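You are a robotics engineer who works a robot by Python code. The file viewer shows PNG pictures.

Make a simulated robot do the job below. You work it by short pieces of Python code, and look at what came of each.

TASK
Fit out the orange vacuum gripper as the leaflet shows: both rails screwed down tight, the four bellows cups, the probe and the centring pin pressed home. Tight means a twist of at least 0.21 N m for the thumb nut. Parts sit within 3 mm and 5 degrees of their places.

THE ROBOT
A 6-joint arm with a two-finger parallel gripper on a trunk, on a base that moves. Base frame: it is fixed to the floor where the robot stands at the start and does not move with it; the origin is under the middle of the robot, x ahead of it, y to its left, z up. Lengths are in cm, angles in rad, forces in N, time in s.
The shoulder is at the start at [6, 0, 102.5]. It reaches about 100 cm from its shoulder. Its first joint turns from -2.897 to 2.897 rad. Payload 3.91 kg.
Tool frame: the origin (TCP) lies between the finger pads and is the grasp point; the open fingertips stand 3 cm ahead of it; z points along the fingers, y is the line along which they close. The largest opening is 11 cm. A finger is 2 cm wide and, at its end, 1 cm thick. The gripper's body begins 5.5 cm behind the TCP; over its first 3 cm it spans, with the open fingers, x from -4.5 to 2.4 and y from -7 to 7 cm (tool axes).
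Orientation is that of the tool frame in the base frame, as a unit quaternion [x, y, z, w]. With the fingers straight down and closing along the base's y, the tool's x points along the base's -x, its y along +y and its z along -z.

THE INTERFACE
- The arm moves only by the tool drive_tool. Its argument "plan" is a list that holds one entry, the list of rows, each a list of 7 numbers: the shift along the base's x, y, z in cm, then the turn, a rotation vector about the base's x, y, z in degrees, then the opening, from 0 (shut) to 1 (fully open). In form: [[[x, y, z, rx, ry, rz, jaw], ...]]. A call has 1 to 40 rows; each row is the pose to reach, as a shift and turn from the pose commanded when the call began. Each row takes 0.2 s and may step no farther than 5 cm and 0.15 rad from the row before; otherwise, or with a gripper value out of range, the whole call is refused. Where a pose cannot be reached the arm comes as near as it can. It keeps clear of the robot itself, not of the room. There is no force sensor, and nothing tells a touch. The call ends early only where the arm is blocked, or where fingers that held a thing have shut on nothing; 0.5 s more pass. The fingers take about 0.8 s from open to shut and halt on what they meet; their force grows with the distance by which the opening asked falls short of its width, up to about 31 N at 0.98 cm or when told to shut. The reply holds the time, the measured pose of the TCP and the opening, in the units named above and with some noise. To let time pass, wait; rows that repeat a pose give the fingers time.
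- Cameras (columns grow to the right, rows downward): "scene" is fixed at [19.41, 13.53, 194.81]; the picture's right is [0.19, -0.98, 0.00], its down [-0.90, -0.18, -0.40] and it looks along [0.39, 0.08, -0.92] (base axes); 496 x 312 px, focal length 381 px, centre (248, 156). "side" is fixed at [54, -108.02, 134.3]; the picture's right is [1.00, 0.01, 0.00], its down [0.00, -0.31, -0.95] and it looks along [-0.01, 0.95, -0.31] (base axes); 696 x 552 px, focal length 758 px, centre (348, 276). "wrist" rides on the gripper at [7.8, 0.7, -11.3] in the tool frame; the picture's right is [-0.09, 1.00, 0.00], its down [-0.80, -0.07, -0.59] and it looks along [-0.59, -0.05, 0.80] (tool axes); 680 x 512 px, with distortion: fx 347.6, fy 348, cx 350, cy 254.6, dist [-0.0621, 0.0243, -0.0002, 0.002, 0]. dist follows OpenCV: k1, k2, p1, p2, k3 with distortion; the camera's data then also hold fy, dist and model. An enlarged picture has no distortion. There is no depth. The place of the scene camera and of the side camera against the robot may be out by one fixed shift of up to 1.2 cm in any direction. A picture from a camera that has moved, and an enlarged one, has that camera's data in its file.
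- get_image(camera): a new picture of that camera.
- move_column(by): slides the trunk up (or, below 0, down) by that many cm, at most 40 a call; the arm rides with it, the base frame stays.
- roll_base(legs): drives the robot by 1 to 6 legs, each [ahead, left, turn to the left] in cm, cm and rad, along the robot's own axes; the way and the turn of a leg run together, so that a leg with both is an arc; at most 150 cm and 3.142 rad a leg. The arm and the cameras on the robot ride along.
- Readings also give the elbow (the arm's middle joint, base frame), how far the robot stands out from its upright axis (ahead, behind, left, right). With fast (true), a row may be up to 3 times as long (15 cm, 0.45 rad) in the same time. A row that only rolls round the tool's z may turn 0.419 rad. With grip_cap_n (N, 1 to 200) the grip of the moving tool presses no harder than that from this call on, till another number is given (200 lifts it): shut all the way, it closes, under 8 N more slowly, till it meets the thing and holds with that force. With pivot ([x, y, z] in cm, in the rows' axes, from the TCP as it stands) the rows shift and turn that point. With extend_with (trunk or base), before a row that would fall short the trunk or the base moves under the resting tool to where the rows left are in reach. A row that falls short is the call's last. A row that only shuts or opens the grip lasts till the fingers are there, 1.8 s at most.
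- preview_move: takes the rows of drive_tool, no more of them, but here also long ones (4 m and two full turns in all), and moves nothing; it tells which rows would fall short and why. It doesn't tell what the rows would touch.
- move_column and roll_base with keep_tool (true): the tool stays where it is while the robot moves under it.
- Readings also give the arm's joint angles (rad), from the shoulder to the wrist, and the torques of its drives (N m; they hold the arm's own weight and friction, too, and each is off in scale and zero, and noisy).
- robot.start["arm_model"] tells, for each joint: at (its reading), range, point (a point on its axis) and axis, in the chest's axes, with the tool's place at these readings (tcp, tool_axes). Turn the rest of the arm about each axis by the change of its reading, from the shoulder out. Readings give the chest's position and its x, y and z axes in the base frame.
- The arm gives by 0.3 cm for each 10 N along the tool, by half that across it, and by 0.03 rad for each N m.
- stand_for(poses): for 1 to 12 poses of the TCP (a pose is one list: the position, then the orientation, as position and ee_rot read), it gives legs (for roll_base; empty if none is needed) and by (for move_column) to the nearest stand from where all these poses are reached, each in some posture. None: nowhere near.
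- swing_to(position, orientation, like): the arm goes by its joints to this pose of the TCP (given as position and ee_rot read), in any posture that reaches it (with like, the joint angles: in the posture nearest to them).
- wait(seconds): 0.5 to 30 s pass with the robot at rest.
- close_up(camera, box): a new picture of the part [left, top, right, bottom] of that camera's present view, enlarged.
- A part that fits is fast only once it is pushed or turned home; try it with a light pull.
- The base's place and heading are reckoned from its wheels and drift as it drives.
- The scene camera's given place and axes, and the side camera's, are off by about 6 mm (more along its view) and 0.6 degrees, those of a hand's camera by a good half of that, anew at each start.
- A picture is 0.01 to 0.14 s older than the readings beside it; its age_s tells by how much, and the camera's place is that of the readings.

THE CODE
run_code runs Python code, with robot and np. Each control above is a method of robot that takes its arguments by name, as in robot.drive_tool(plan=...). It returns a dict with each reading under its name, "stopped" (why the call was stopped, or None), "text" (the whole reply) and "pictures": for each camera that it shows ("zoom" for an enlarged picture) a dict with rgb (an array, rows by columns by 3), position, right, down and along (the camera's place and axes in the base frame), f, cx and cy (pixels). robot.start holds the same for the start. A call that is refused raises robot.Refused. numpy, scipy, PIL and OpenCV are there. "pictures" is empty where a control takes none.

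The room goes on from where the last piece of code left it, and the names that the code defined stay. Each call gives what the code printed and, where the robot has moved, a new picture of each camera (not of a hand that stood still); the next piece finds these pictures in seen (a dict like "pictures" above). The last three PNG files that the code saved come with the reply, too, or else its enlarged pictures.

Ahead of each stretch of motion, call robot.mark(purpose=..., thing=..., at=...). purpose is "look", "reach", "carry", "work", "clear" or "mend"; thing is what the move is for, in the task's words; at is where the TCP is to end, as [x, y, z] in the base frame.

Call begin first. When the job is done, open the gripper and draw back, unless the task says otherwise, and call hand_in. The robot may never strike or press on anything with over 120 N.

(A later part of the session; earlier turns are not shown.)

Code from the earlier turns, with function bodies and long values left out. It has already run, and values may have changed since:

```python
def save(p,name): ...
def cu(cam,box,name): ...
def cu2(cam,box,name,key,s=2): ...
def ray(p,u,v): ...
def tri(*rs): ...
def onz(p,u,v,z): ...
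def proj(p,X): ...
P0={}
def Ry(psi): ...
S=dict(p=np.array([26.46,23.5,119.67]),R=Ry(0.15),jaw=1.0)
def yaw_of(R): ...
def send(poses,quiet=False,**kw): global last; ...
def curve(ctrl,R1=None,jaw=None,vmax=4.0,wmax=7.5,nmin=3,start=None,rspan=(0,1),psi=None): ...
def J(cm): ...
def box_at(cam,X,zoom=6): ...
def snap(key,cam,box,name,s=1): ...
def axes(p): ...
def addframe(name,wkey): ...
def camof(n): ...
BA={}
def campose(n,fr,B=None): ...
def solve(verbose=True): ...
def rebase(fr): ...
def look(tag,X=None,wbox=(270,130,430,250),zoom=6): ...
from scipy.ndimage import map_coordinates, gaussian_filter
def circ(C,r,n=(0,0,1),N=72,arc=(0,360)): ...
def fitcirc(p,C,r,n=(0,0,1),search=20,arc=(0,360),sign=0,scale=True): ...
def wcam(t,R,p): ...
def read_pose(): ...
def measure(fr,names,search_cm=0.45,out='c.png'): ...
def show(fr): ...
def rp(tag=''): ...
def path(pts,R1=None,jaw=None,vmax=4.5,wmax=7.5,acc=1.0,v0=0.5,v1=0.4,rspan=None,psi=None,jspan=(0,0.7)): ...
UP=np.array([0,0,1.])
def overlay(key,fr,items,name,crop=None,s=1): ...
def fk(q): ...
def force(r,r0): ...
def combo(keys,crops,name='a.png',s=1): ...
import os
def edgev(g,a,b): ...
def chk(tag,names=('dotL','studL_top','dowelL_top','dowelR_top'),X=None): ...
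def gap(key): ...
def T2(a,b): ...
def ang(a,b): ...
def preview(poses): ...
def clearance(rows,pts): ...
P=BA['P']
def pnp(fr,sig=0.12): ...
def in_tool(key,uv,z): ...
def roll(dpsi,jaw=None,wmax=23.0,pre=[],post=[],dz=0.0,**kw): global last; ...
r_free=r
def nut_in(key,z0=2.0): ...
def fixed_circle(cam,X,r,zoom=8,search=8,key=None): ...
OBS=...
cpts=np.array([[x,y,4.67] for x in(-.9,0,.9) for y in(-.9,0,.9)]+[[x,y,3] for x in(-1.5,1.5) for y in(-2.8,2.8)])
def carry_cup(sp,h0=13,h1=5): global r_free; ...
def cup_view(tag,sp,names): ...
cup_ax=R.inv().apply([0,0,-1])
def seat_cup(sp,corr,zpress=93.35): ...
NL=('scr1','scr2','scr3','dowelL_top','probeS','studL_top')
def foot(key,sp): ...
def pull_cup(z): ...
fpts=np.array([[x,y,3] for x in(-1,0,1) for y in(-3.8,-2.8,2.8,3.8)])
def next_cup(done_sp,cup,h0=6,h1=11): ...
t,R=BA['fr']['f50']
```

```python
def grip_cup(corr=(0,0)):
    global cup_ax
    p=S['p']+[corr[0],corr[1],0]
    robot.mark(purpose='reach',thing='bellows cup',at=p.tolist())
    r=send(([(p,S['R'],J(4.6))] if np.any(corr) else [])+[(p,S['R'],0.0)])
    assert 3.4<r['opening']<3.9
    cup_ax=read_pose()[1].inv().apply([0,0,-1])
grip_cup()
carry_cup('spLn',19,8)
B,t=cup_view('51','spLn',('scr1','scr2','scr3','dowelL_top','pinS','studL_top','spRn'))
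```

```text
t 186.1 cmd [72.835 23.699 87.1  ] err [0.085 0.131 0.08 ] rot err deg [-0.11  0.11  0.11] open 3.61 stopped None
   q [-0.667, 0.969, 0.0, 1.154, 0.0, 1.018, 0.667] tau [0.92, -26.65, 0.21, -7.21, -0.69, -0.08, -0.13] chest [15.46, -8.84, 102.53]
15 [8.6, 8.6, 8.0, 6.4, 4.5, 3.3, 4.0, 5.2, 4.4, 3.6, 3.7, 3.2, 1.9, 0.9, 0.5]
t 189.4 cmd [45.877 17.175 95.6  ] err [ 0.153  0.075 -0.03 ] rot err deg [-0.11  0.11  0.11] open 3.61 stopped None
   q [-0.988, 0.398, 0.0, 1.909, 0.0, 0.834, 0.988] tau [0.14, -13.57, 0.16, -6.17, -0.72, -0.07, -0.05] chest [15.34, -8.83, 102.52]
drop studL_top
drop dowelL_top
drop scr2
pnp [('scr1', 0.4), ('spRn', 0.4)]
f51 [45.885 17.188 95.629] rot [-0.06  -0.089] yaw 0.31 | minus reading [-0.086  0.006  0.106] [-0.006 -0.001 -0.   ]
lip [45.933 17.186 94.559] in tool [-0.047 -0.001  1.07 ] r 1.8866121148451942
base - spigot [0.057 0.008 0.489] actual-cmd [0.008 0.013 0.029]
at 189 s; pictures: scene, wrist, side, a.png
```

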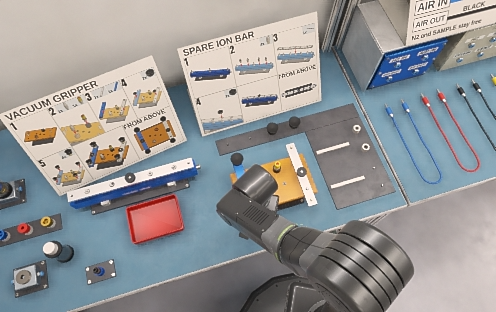

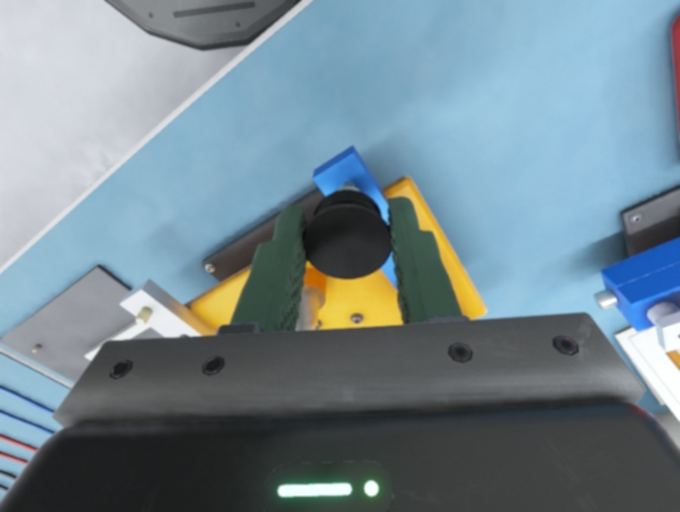

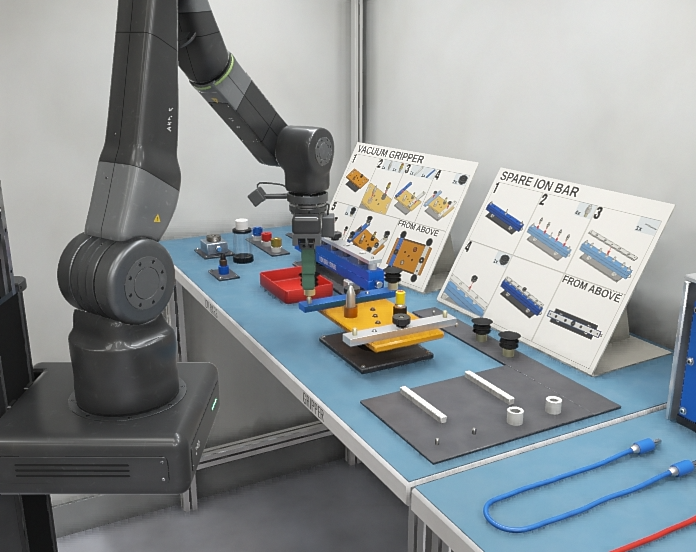

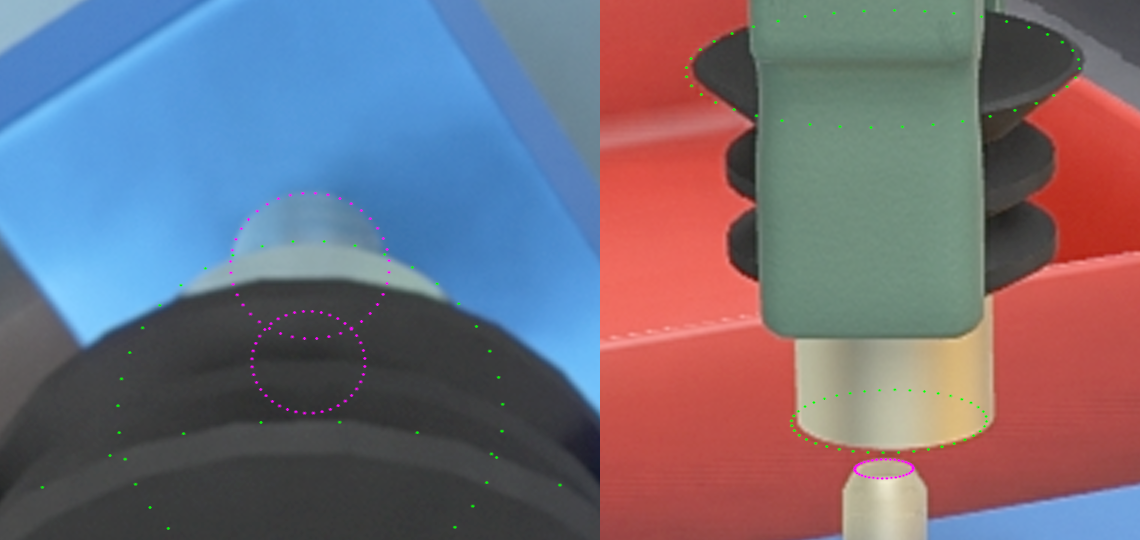

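```python
def finish_cup(sp,corr,tag,names):
    if not seat_cup(sp,corr): 
        cup_view(tag+'x',sp,names); return
    B,t=cup_view(tag+'a',sp,names); f0=foot('s'+tag+'a',sp); print('foot',f0)
    if f0>89.45: return
    pull_cup(t[2]+0.13)
    snap('s'+tag+'b','side',box_at('side',P[sp]+[0.4,-0.3,0.6],6),'a.png'); print('foot after pull',foot('s'+tag+'b',sp))
    combo(['s'+tag,'s'+tag+'a','s'+tag+'b'],[(290,260,410,380)]*3,s=3)
finish_cup('spLn',(-0.085,-0.01),'51',('scr1','spRn'))
```

```text
t 190.5 cmd [45.792 17.165 94.75 ] err [0.198 0.185 0.24 ] rot err deg [-0.23  0.11  0.11] open 3.61 stopped None
   q [-0.993, 0.415, 0.0, 1.918, -0.003, 0.81, 0.995] tau [-0.54, -12.76, 0.32, -6.6, -0.53, -0.27, -0.06] chest [15.33, -8.86, 102.53]
F [ 0.348 -1.887  1.75 ]
t 191.6 cmd [45.792 17.165 93.35 ] err [0.168 0.075 0.67 ] rot err deg [-0.11  0.    0.11] open 3.61 stopped None
   q [-0.993, 0.435, 0.0, 1.927, -0.003, 0.782, 0.995] tau [-1.18, -7.06, 0.12, -2.97, 0.5, -0.52, -0.04] chest [15.17, -8.93, 102.42]
F [ 1.523 -3.421 19.116]
pnp []
f51a [45.889 17.179 94.153] rot [-0.104 -0.229] yaw 0.29 | minus reading [0. 0. 0.] [-0. -0.  0.]
lip [45.942 17.174 93.083] in tool [-0.049 -0.003  1.07 ] r 1.8875193086812314
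base - spigot [ 0.074 -0.007 -0.987] actual-cmd [0.097 0.014 0.803]
foot 89.37630778702461
t 192.5 cmd [45.792 17.165 94.283] err [ 0.168  0.075 -0.263] rot err deg [-0.11  0.    0.11] open 3.61 stopped None
   q [-0.995, 0.429, 0.0, 1.929, -0.003, 0.782, 0.997] tau [-1.62, -16.59, 0.1, -6.65, -0.11, 0.27, -0.02] chest [15.3, -8.78, 102.51]
F [ 6.119 -1.32  -8.054]
foot after pull 89.37865329117118
at 193 s; pictures: scene, wrist, side, a.png
```

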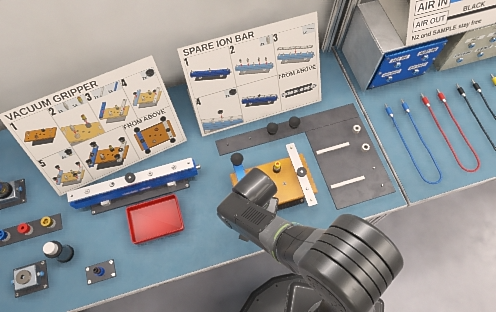

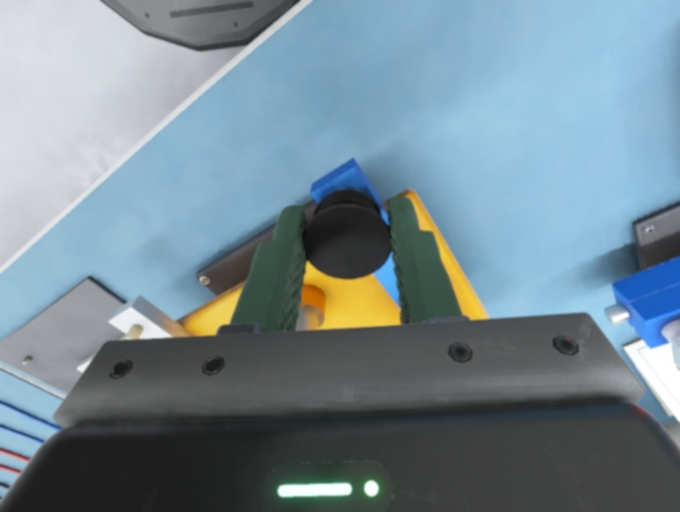

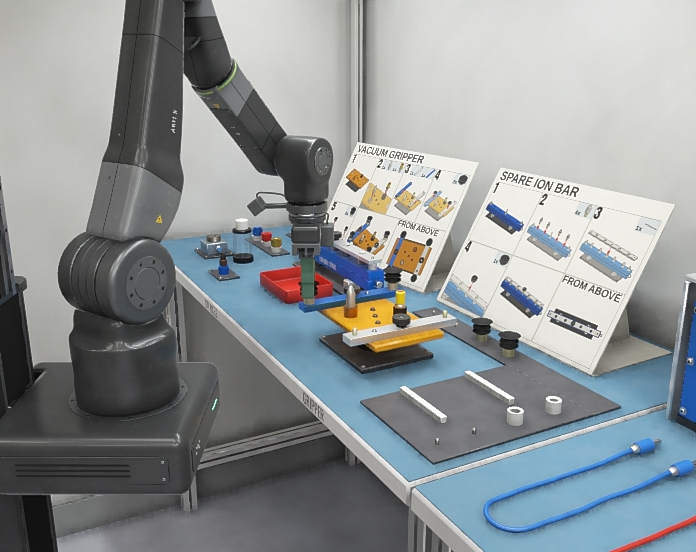

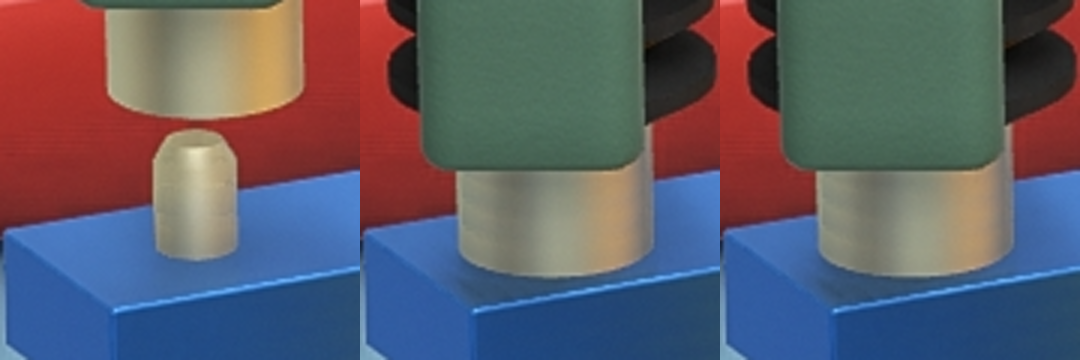

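```python
def next_cup(done_sp,cup,h0=6,h1=11):
    OBS.append((P[done_sp],1.9,93.1))
    p=np.r_[S['p'][:2],94.0]
    tgt=np.r_[P[cup][:2],87.1]
    robot.mark(purpose='clear',thing='bellows cup',at=(p+2.5*UP).tolist())
    send([(p,S['R'],0),(p,S['R'],J(5.5))],quiet=True)
    for k in range(8):
        rows=path([[p+2.5*UP],[p+(h0+k)*UP,tgt+(h1+2*k)*UP,tgt+2.8*UP],[tgt]],v1=0.2)
        cl=clearance(rows,fpts)
        if min(cl[3:])>1.8: break
    print(len(rows),cl); assert min(cl[3:])>1.5
    robot.mark(purpose='reach',thing='bellows cup',at=tgt.tolist())
    return send(rows)
r=next_cup('spLn','cup2',8,15)
chk('52',names=('cup2','cup3'),X=P0['cup2']+[0,0,-1])
t,R=BA['fr']['f52']; off=P['cup2']-t; print('cup - tcp',off,'actual-cmd',t-S['p'])
snap('w52','wrist',[250,150,450,300],'b.png'); os.remove('b.png')
combo(['w52','s52'],[(60,80,620,450),(200,100,450,470)])
```

```text
15 [0.9, 1.1, 2.8, 2.9, 3.3, 4.0, 3.5, 5.3, 4.6, 4.4, 5.0, 5.4, 5.4, 5.4, 5.4]
t 197.8 cmd [76.407 17.089 87.1  ] err [ 0.193  0.141 -0.14 ] rot err deg [-0.11  0.    0.11] open 5.55 stopped None
   q [-0.545, 0.974, 0.0, 1.152, -0.003, 1.016, 0.545] tau [0.25, -25.96, 0.11, -7.59, -0.8, -0.04, -0.05] chest [15.46, -8.75, 102.43]
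pnp [('cup2', 0.3), ('cup3', 0.4)]
f52 [76.548 17.223 87.033] rot [-0.161 -0.103] yaw 0.20 | minus reading [ 0.105 -0.021 -0.003] [-0.002 -0.001  0.009]
cup - tcp [-0.14  -0.134 -0.958] actual-cmd [ 0.14   0.134 -0.067]
at 198 s; pictures: scene, wrist, side, a.png
```

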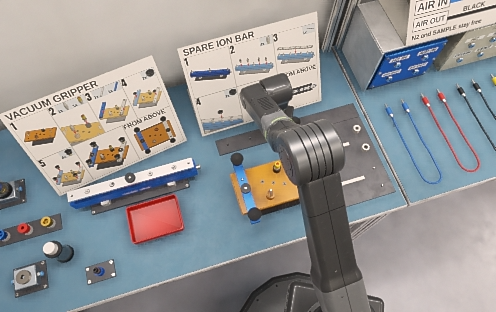

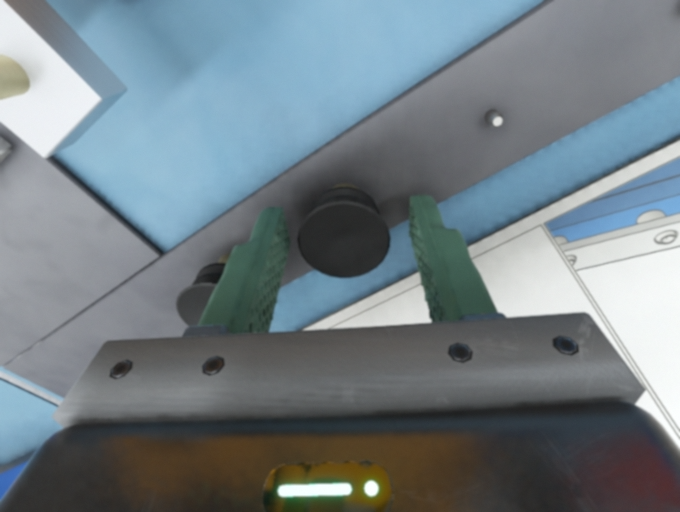

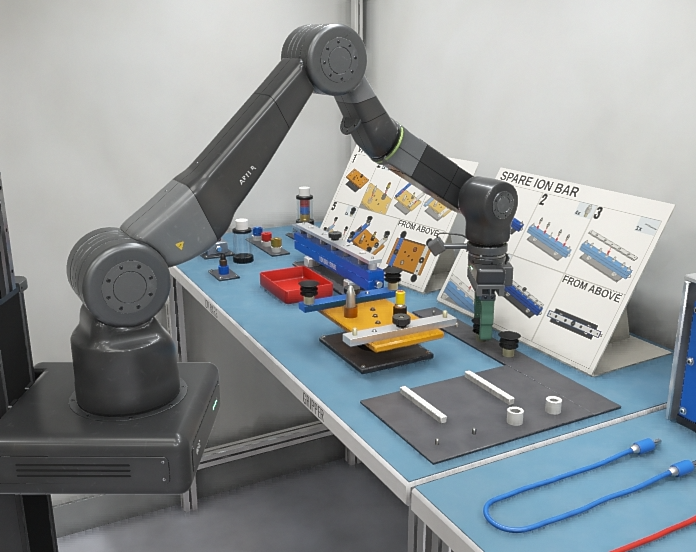

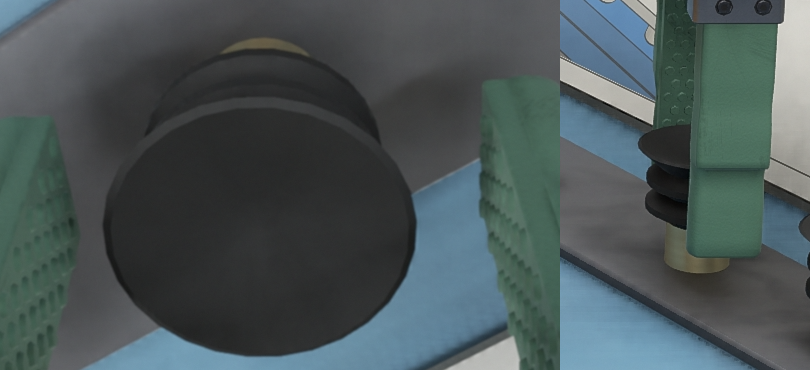

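```python
grip_cup((-0.08,-0.07))
def carry_cup(sp,h0=13,h1=5):
    global r_free
    p=S['p'].copy(); tgt=np.r_[P[sp][:2],95.6]
    for k in range(8):
        rows=path([[p+1.5*UP],[p+(h0+k)*UP,tgt+(h1+k*.5)*UP,tgt+0.6*UP],[tgt]],v1=0.15,vmax=4.0)
        cl=clearance(rows,cpts)
        if min(cl[:-3])>2: break
    print(len(rows),cl); assert min(cl[:-4])>1.5
    robot.mark(purpose='carry',thing='bellows cup',at=[float(tgt[0]),float(tgt[1]),94.0])
    r_free=send(rows)
carry_cup('spRn',16,6)
B,t=cup_view('53','spRn',('scr1','scr2','scr3','dowelL_top','pinS','studL_top','park1','park2'))
```

```text
t 198.8 cmd [76.327 17.019 87.1  ] err [ 0.013  0.071 -0.1  ] rot err deg [-0.23  0.11  0.23] open 3.59 stopped None
   q [-0.545, 0.969, 0.0, 1.159, -0.003, 1.016, 0.546] tau [0.82, -26.16, 0.05, -7.5, -0.77, 0.02, -0.11] chest [15.45, -8.75, 102.43]
14 [5.3, 5.3, 4.5, 4.1, 3.6, 4.1, 3.6, 4.4, 4.1, 4.2, 3.0, 1.9, 0.9, 0.5]
t 202.1 cmd [53.94  2.17 95.6 ] err [0.14 0.06 0.14] rot err deg [-0.23  0.11  0.23] open 3.59 stopped None
   q [-0.511, 0.374, 0.0, 1.946, -0.003, 0.824, 0.513] tau [-0.05, -12.12, 0.24, -5.7, -0.68, -0.01, -0.03] chest [15.3, -8.8, 102.58]
pnp [('scr1', 0.6), ('scr2', 0.2), ('scr3', 0.7), ('pinS', 0.1), ('park1', 0.5), ('park2', 0.2)]
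f53 [53.96   2.141 95.621] rot [-0.311 -0.041] yaw 0.16 | minus reading [0.049 0.085 0.001] [0.019 0.006 0.006]
lip [54.066  2.127 94.551] in tool [-0.105 -0.009  1.07 ] r 1.8866523020756576
base - spigot [ 0.127 -0.046  0.481] actual-cmd [ 0.02  -0.029  0.021]
at 202 s; pictures: scene, wrist, side, a.png
```

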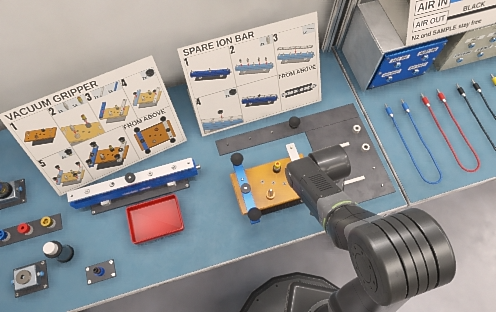

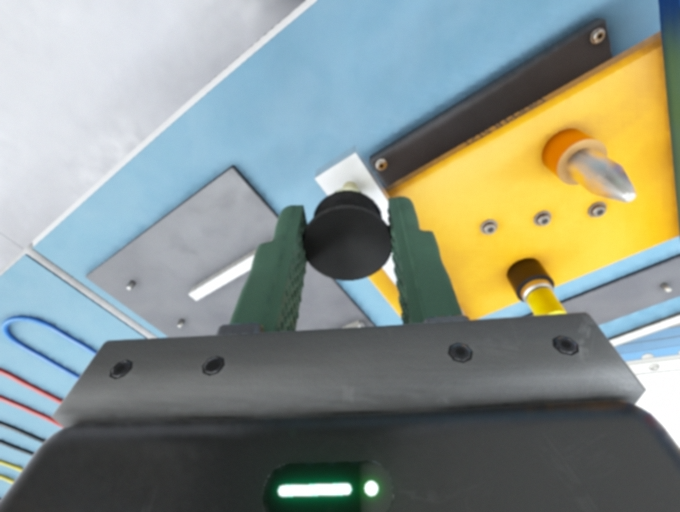

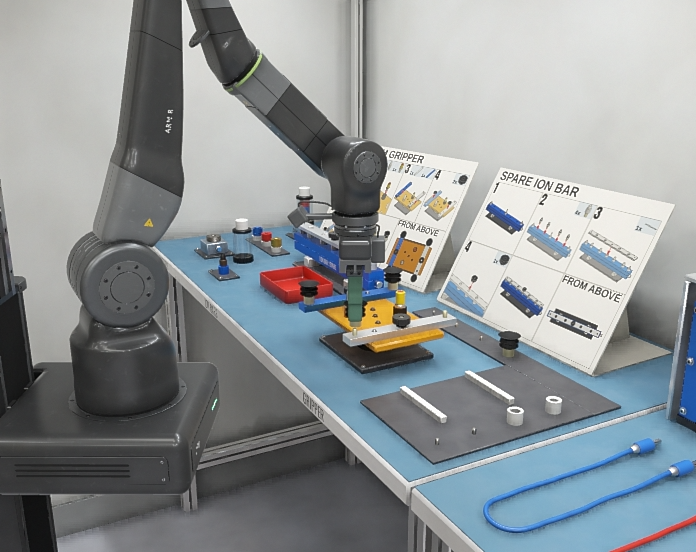

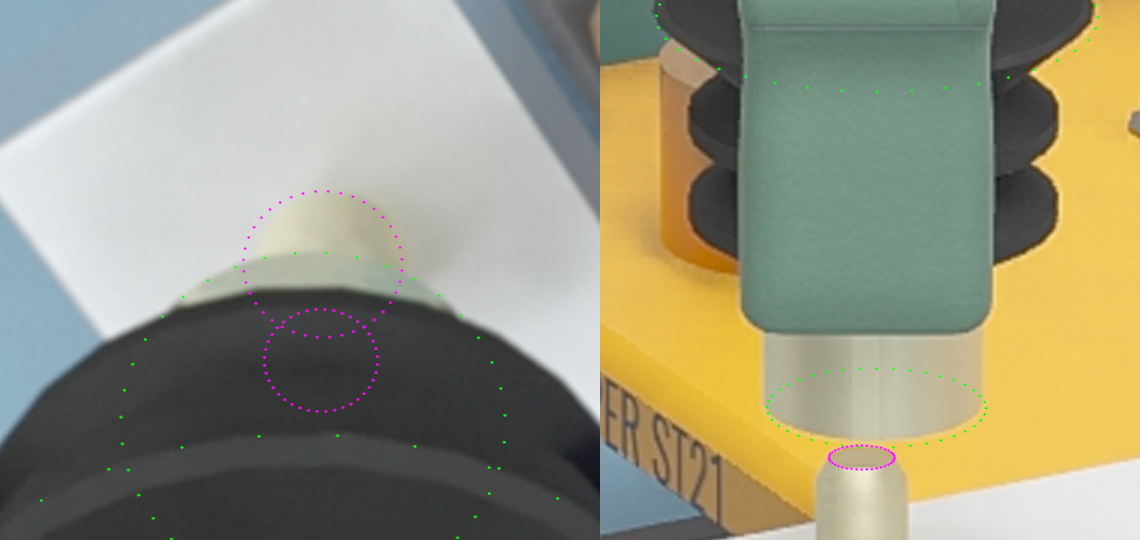

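```python
finish_cup('spRn',(-0.09,0.06),'53',('scr1','scr2','scr3','pinS','park2'))
```

```text
t 204.0 cmd [53.85  2.23 94.75] err [ 0.07 -0.01  0.06] rot err deg [-0.23  0.    0.23] open 3.59 stopped None
   q [-0.517, 0.394, 0.0, 1.958, -0.005, 0.791, 0.52] tau [-0.23, -12.6, 0.18, -5.55, -0.56, -0.02, -0.06] chest [15.31, -8.8, 102.59]
F [ 0.703 -0.554 -0.693]
t 205.3 cmd [53.85  2.23 93.35] err [0.12 0.02 0.68] rot err deg [-0.11 -0.11  0.23] open 3.59 stopped None
   q [-0.515, 0.412, 0.0, 1.965, -0.003, 0.764, 0.517] tau [0.28, -5.31, 0.07, -1.0, 0.36, 0.0, -0.12] chest [15.19, -9.08, 102.5]
F [ 0.375  0.106 20.72 ]
pnp [('scr1', 0.2), ('scr2', 0.1), ('scr3', 0.1), ('pinS', 0.2), ('park2', 0.2)]
f53a [53.841  2.18  94.002] rot [-0.04  -0.186] yaw 0.27 | minus reading [-0.101  0.021 -0.095] [ 0.005  0.01  -0.002]
lip [53.951  2.172 92.932] in tool [-0.107 -0.008  1.07 ] r 1.8855918490435715
base - spigot [ 0.021  0.016 -1.138] actual-cmd [-0.009 -0.05   0.652]
foot 89.38689951057664
t 206.2 cmd [53.85   2.23  94.132] err [ 0.13   0.02  -0.102] rot err deg [-0.11  0.    0.23] open 3.59 stopped None
   q [-0.515, 0.408, 0.0, 1.965, -0.003, 0.768, 0.517] tau [0.0, -14.85, 0.16, -5.93, -0.47, 0.4, -0.11] chest [15.26, -8.8, 102.52]
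F [ 3.239 -0.603 -7.485]
foot after pull 89.38746240326266
at 206 s; pictures: scene, wrist, side, a.png
```

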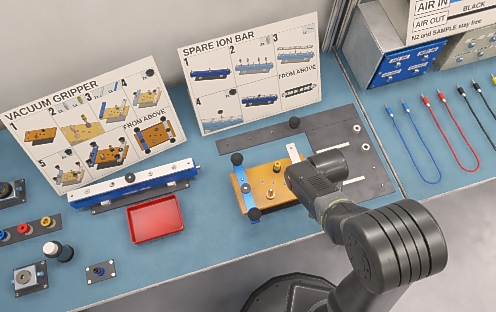

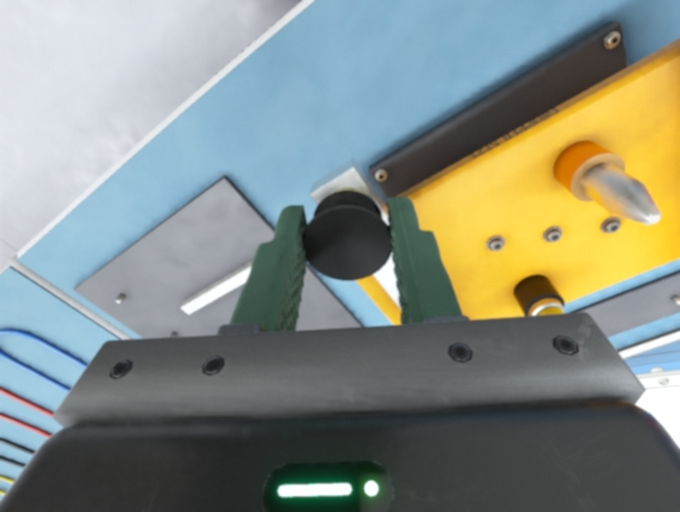

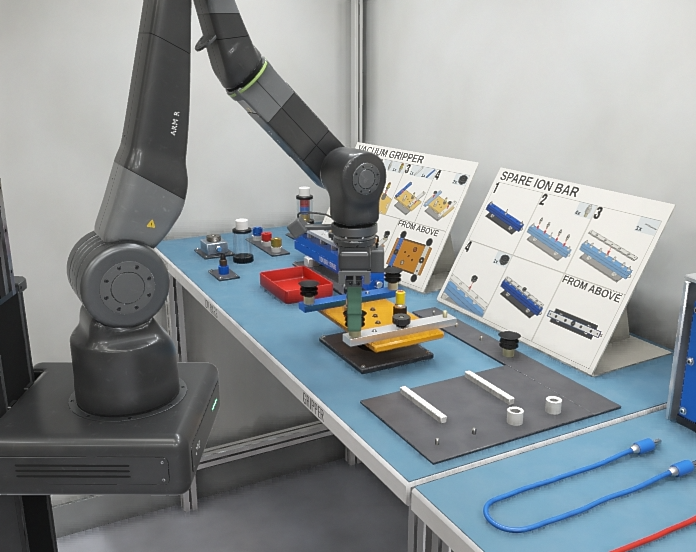

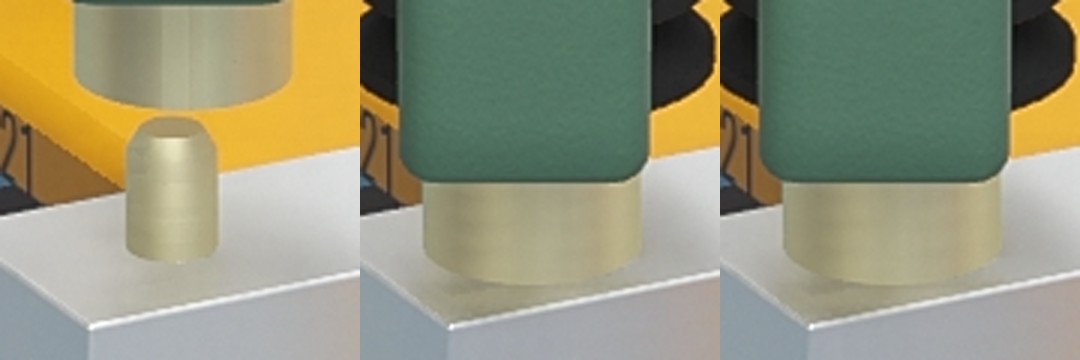

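```python
r=next_cup('spRn','cup3',7,13)
chk('54',names=('cup3',),X=P0['cup3']+[0,0,-1])
t,R=BA['fr']['f54']; off=P['cup3']-t; print('cup - tcp',off,'actual-cmd',t-S['p'])
assert np.abs(off[:2]).max()<0.4
grip_cup(tuple(off[:2]*0.4) if np.abs(off[:2]).max()>0.08 else (0,0))
carry_cup('spRf',12,5)
NR=('scr1','scr2','scr3','probeS','studR_top','hold1')
B,t=cup_view('55','spRf',NR)
```

```text
14 [0.8, 1.1, 2.3, 4.0, 4.5, 5.1, 4.4, 5.4, 6.8, 8.2, 8.6, 8.6, 8.6, 8.6]
t 210.1 cmd [79.979 10.481 87.1  ] err [ 0.151 -0.021  0.08 ] rot err deg [-0.23  0.11  0.11] open 5.51 stopped None
   q [-0.419, 0.986, 0.0, 1.117, -0.002, 1.038, 0.419] tau [0.92, -26.45, 0.28, -7.75, -0.8, -0.08, -0.09] chest [15.3, -8.83, 102.42]
pnp [('cup3', 0.0)]
f54 [80.153 10.379 87.204] rot [-0.22  0.03] yaw 0.23 | minus reading [-0.003  0.031 -0.004] [ 0.  0. -0.]
cup - tcp [-0.175  0.102 -1.13 ] actual-cmd [ 0.175 -0.102  0.104]
t 212.4 cmd [79.909 10.522 87.1  ] err [ 0.191 -0.012  0.11 ] rot err deg [0.   0.   0.23] open 3.6 stopped None
   q [-0.419, 0.983, 0.0, 1.122, 0.0, 1.035, 0.419] tau [0.61, -26.9, 0.24, -7.86, -0.79, 0.03, -0.08] chest [15.3, -8.84, 102.42]
10 [8.1, 8.0, 7.4, 6.1, 5.0, 3.9, 3.0, 1.9, 0.9, 0.5]
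t 214.7 cmd [68.942 10.2   95.6  ] err [ 0.318 -0.01  -0.03 ] rot err deg [0.   0.   0.23] open 3.6 stopped None
   q [-0.503, 0.675, 0.0, 1.445, 0.0, 1.021, 0.503] tau [0.24, -21.03, 0.12, -7.43, -0.79, -0.08, -0.06] chest [15.26, -8.84, 102.42]
pnp [('probeS', 0.1), ('studR_top', 0.6), ('hold1', 1.1)]
f55 [69.028 10.217 95.576] rot [-0.1   -0.033] yaw 0.24 | minus reading [-0.075 -0.049 -0.123] [0.022 0.019 0.017]
lip [69.015 10.205 94.506] in tool [ 0.013 -0.01   1.07 ] r 1.9039345744919491
base - spigot [0.072 0.001 0.436] actual-cmd [ 0.086  0.017 -0.024]
at 215 s; pictures: scene, wrist, side, a.png
```

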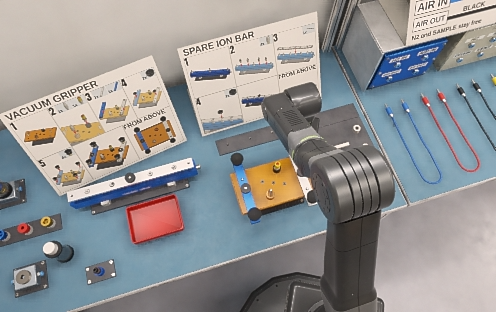

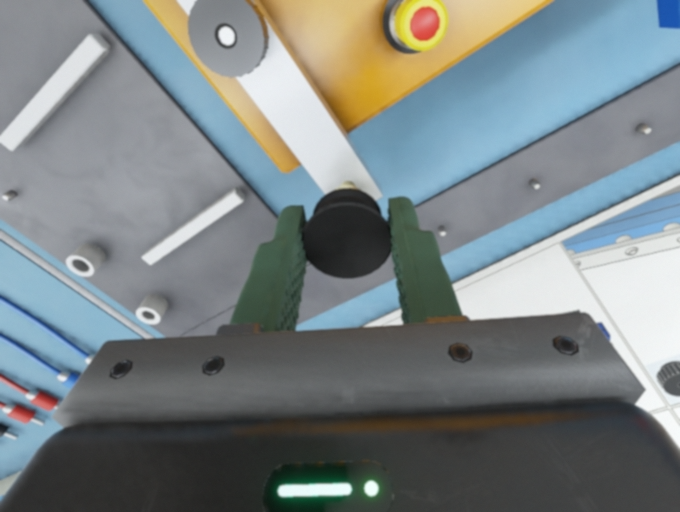

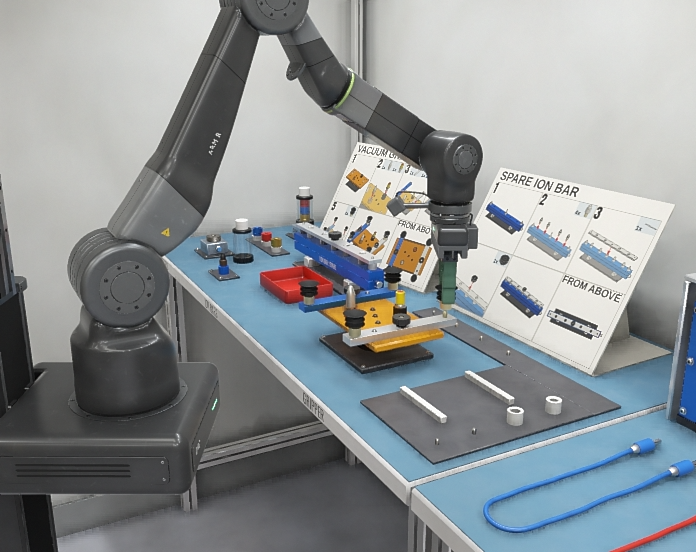

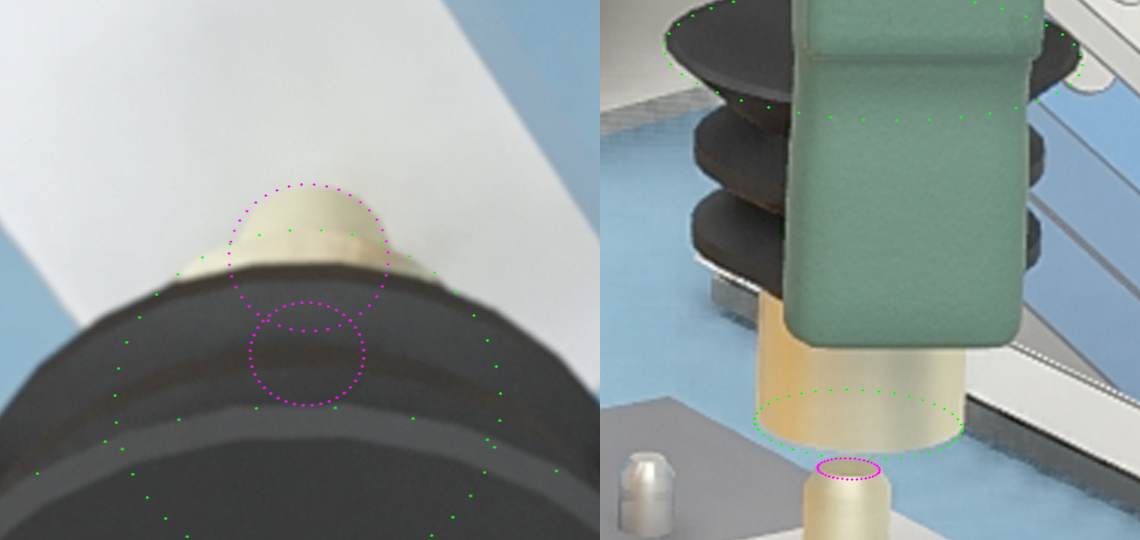

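```python
finish_cup('spRf',(-0.04,0.025),'55',('probeS','studR_top','hold1'))
```

```text
t 215.9 cmd [68.902 10.225 94.75 ] err [0.098 0.075 0.04 ] rot err deg [0.   0.   0.23] open 3.6 stopped None
   q [-0.506, 0.684, 0.0, 1.454, 0.0, 1.002, 0.504] tau [-0.28, -21.07, 0.1, -7.0, -0.72, 0.1, -0.05] chest [15.25, -8.84, 102.42]
F [ 1.149 -0.111 -0.189]
t 217.0 cmd [68.902 10.225 93.35 ] err [0.128 0.085 0.63 ] rot err deg [ 0.23 -0.23  0.23] open 3.6 stopped None
   q [-0.504, 0.698, 0.0, 1.461, 0.002, 0.979, 0.503] tau [-0.69, -12.75, 0.19, -2.94, 0.53, 0.2, -0.14] chest [15.2, -8.92, 102.52]
F [ 1.928 -1.586 15.648]
pnp [('probeS', 0.0), ('studR_top', 0.5), ('hold1', 1.1)]
f55a [68.953 10.231 94.037] rot [ 0.22  -0.275] yaw 0.22 | minus reading [-0.036 -0.104 -0.091] [0.02  0.014 0.026]
lip [68.944 10.23  92.967] in tool [ 0.014 -0.005  1.07 ] r 1.905033956463625
base - spigot [ 0.016  0.047 -1.103] actual-cmd [0.051 0.006 0.687]
foot 88.77571134722156
t 217.9 cmd [68.902 10.225 94.167] err [ 0.128  0.085 -0.187] rot err deg [ 0.23 -0.11  0.23] open 3.6 stopped None
   q [-0.504, 0.695, 0.0, 1.463, 0.002, 0.979, 0.503] tau [-0.91, -21.94, 0.19, -6.62, -0.44, 0.61, -0.02] chest [15.42, -8.77, 102.58]
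F [ 4.05  -0.475 -2.44 ]
foot after pull 89.00063740058272
at 218 s; pictures: scene, wrist, side, a.png
```

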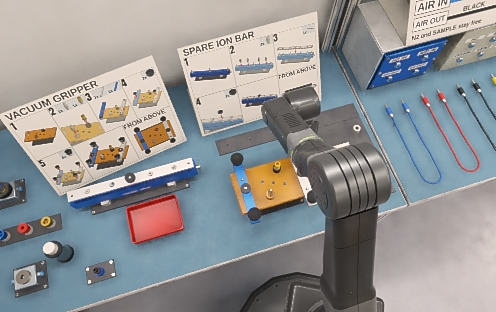

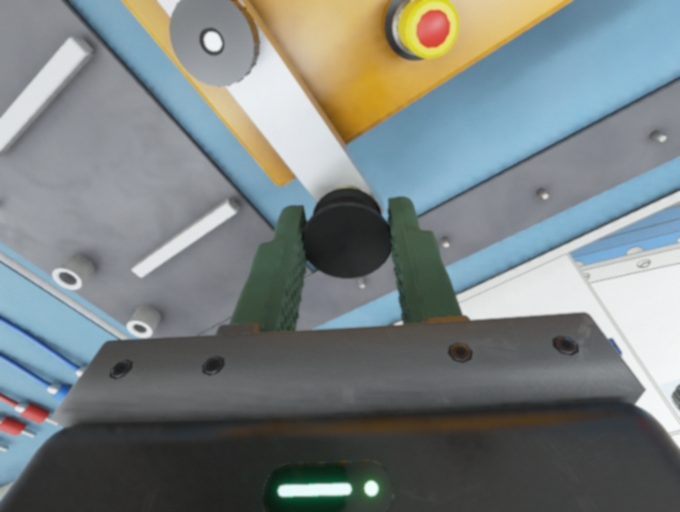

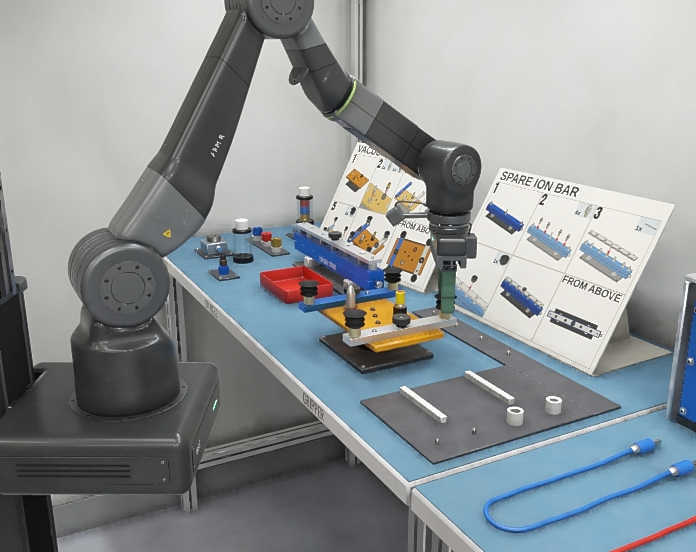

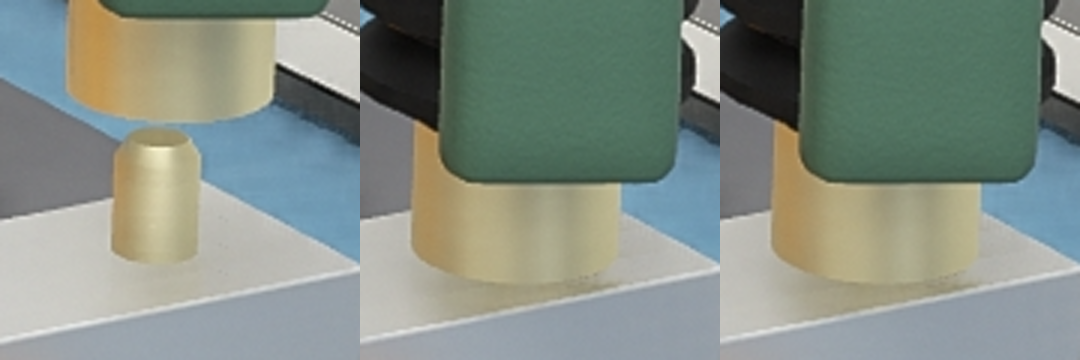

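```python
p=np.r_[S['p'][:2],94.0]; tgt=np.array([66,-8,110.])
robot.mark(purpose='clear',thing='bellows cup',at=tgt.tolist())
send([(p,S['R'],0),(p,S['R'],J(5.6))],quiet=True)
r=send(path([[p+2.8*UP],[p+12*UP,tgt]],jaw=1.0,jspan=(0.35,1.0)))
snap('fin1','side',[290,255,470,398],'a.png')
snap('fin2','scene',[215,135,345,228],'b.png',2)
snap('fin3','side',[335,265,435,344],'c.png');
```

```text
t 222.2 cmd [ 66.  -8. 110.] err [0.09 0.31 0.07] rot err deg [ 0.23 -0.11  0.  ] open 10.98 stopped None
   q [-0.168, 0.365, 0.0, 1.459, 0.003, 1.314, 0.171] tau [0.25, -15.24, 0.13, -8.69, -0.91, -0.06, -0.05] chest [15.25, -8.9, 102.37]
at 222 s; pictures: scene, wrist, side, a.png, b.png, c.png
```

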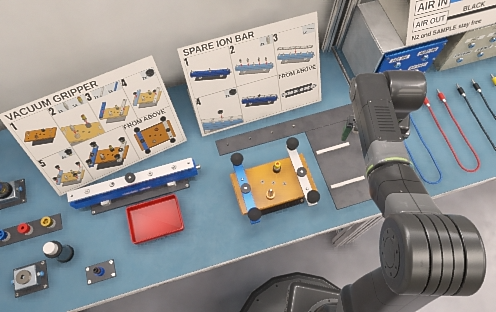

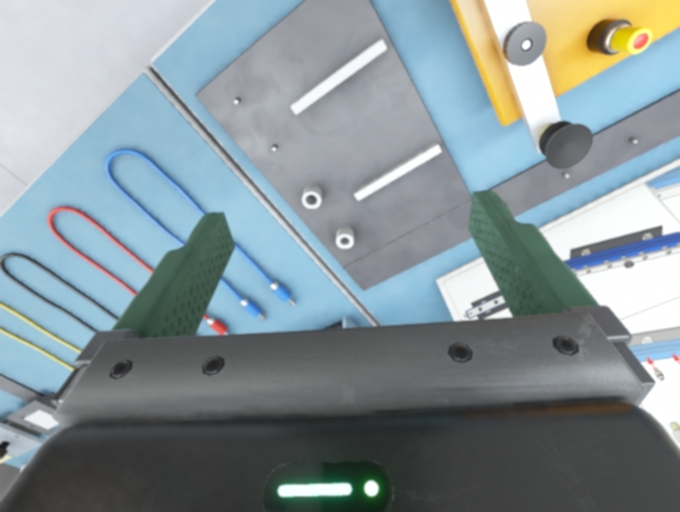

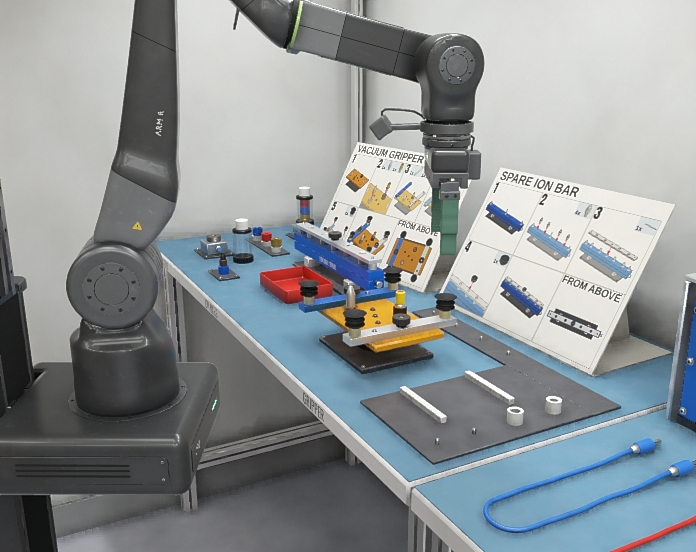

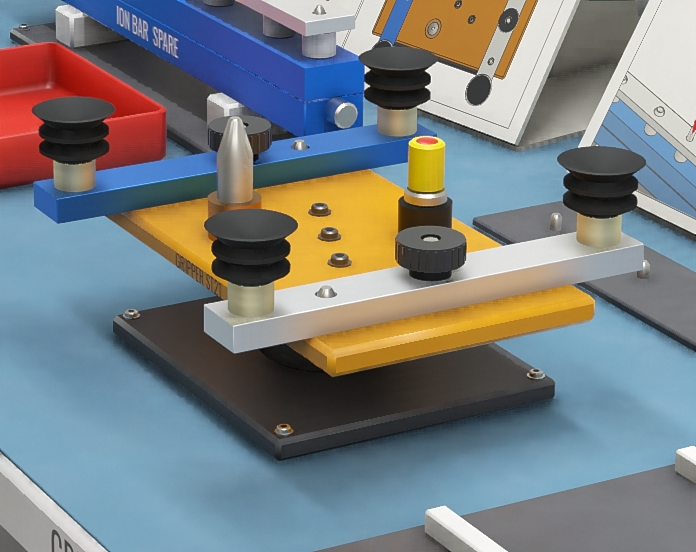

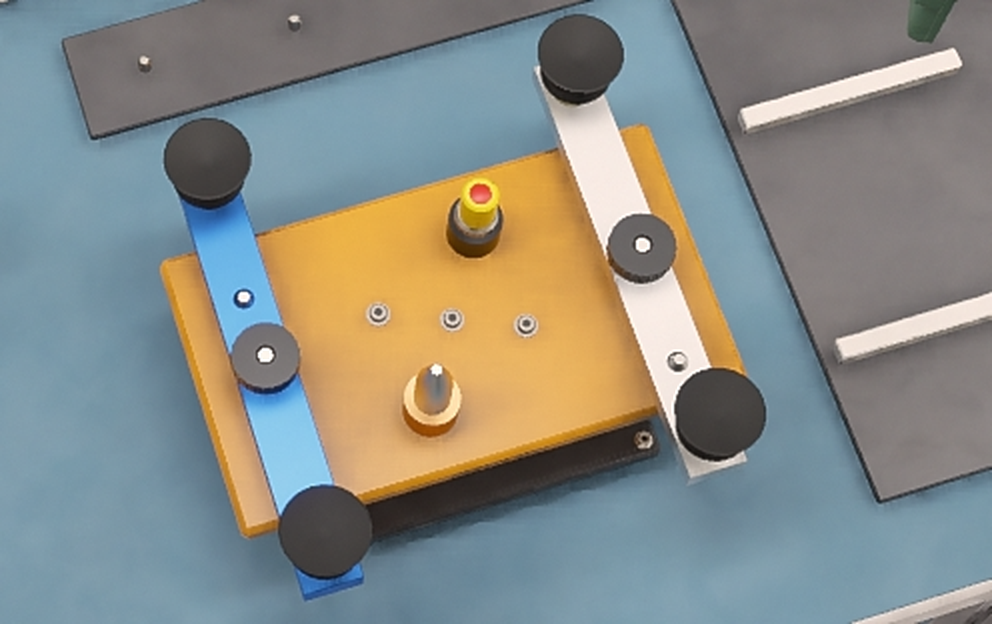

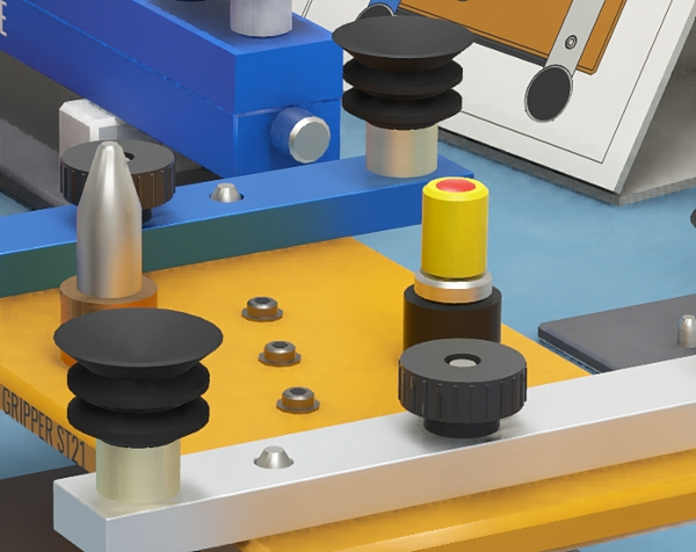

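```python
qs=campose('fin1',None); qc=campose('fin2',None)
for k,X,rr in [(k,np.r_[P[k][:2],92.95],1.9) for k in ['spLf','spLn','spRn','spRf']]+[('nutR',np.r_[P['studR_top'][:2],90.96],1.45),('nutL',np.r_[P['studL_top'][:2],90.96],1.45),('probe',np.r_[P['bushBk'][:2],92.86],.5),('pin',np.r_[P['bushBr'][:2],93.7],.2)]:
    a=fitcirc(qs,X,rr,search=5,scale=False); b=fitcirc(qc,X,rr,search=5,scale=False); Y,e=tri(ray(qs,*a[0]),ray(qc,*b[0])); print(k,Y,'off',Y-X,e)
```

```text
spLf [60.913 25.198 92.984] off [0.008 0.038 0.034] [0.008, 0.008]
spLn [45.868 17.164 92.981] off [-0.009 -0.011  0.031] [0.016, 0.016]
spRn [53.923  2.157 92.991] off [-0.017 -0.013  0.041] [0.011, 0.011]
spRf [68.94  10.227 92.995] off [-0.002  0.027  0.045] [0.002, 0.002]
nutR [61.429  6.163 90.969] off [-0.007 -0.012  0.009] [0.009, 0.009]
nutL [53.364 21.142 90.961] off [-0.015 -0.01   0.001] [0.013, 0.013]
probe [61.575 13.419 92.873] off [-0.043 -0.021  0.013] [0.019, 0.019]
pin [53.18  13.908 93.704] off [0.019 0.012 0.004] [0.0, 0.0]
at 222 s; pictures: none, as the robot has not moved
```

Request:
hand_in()

```text
Handed in.
```

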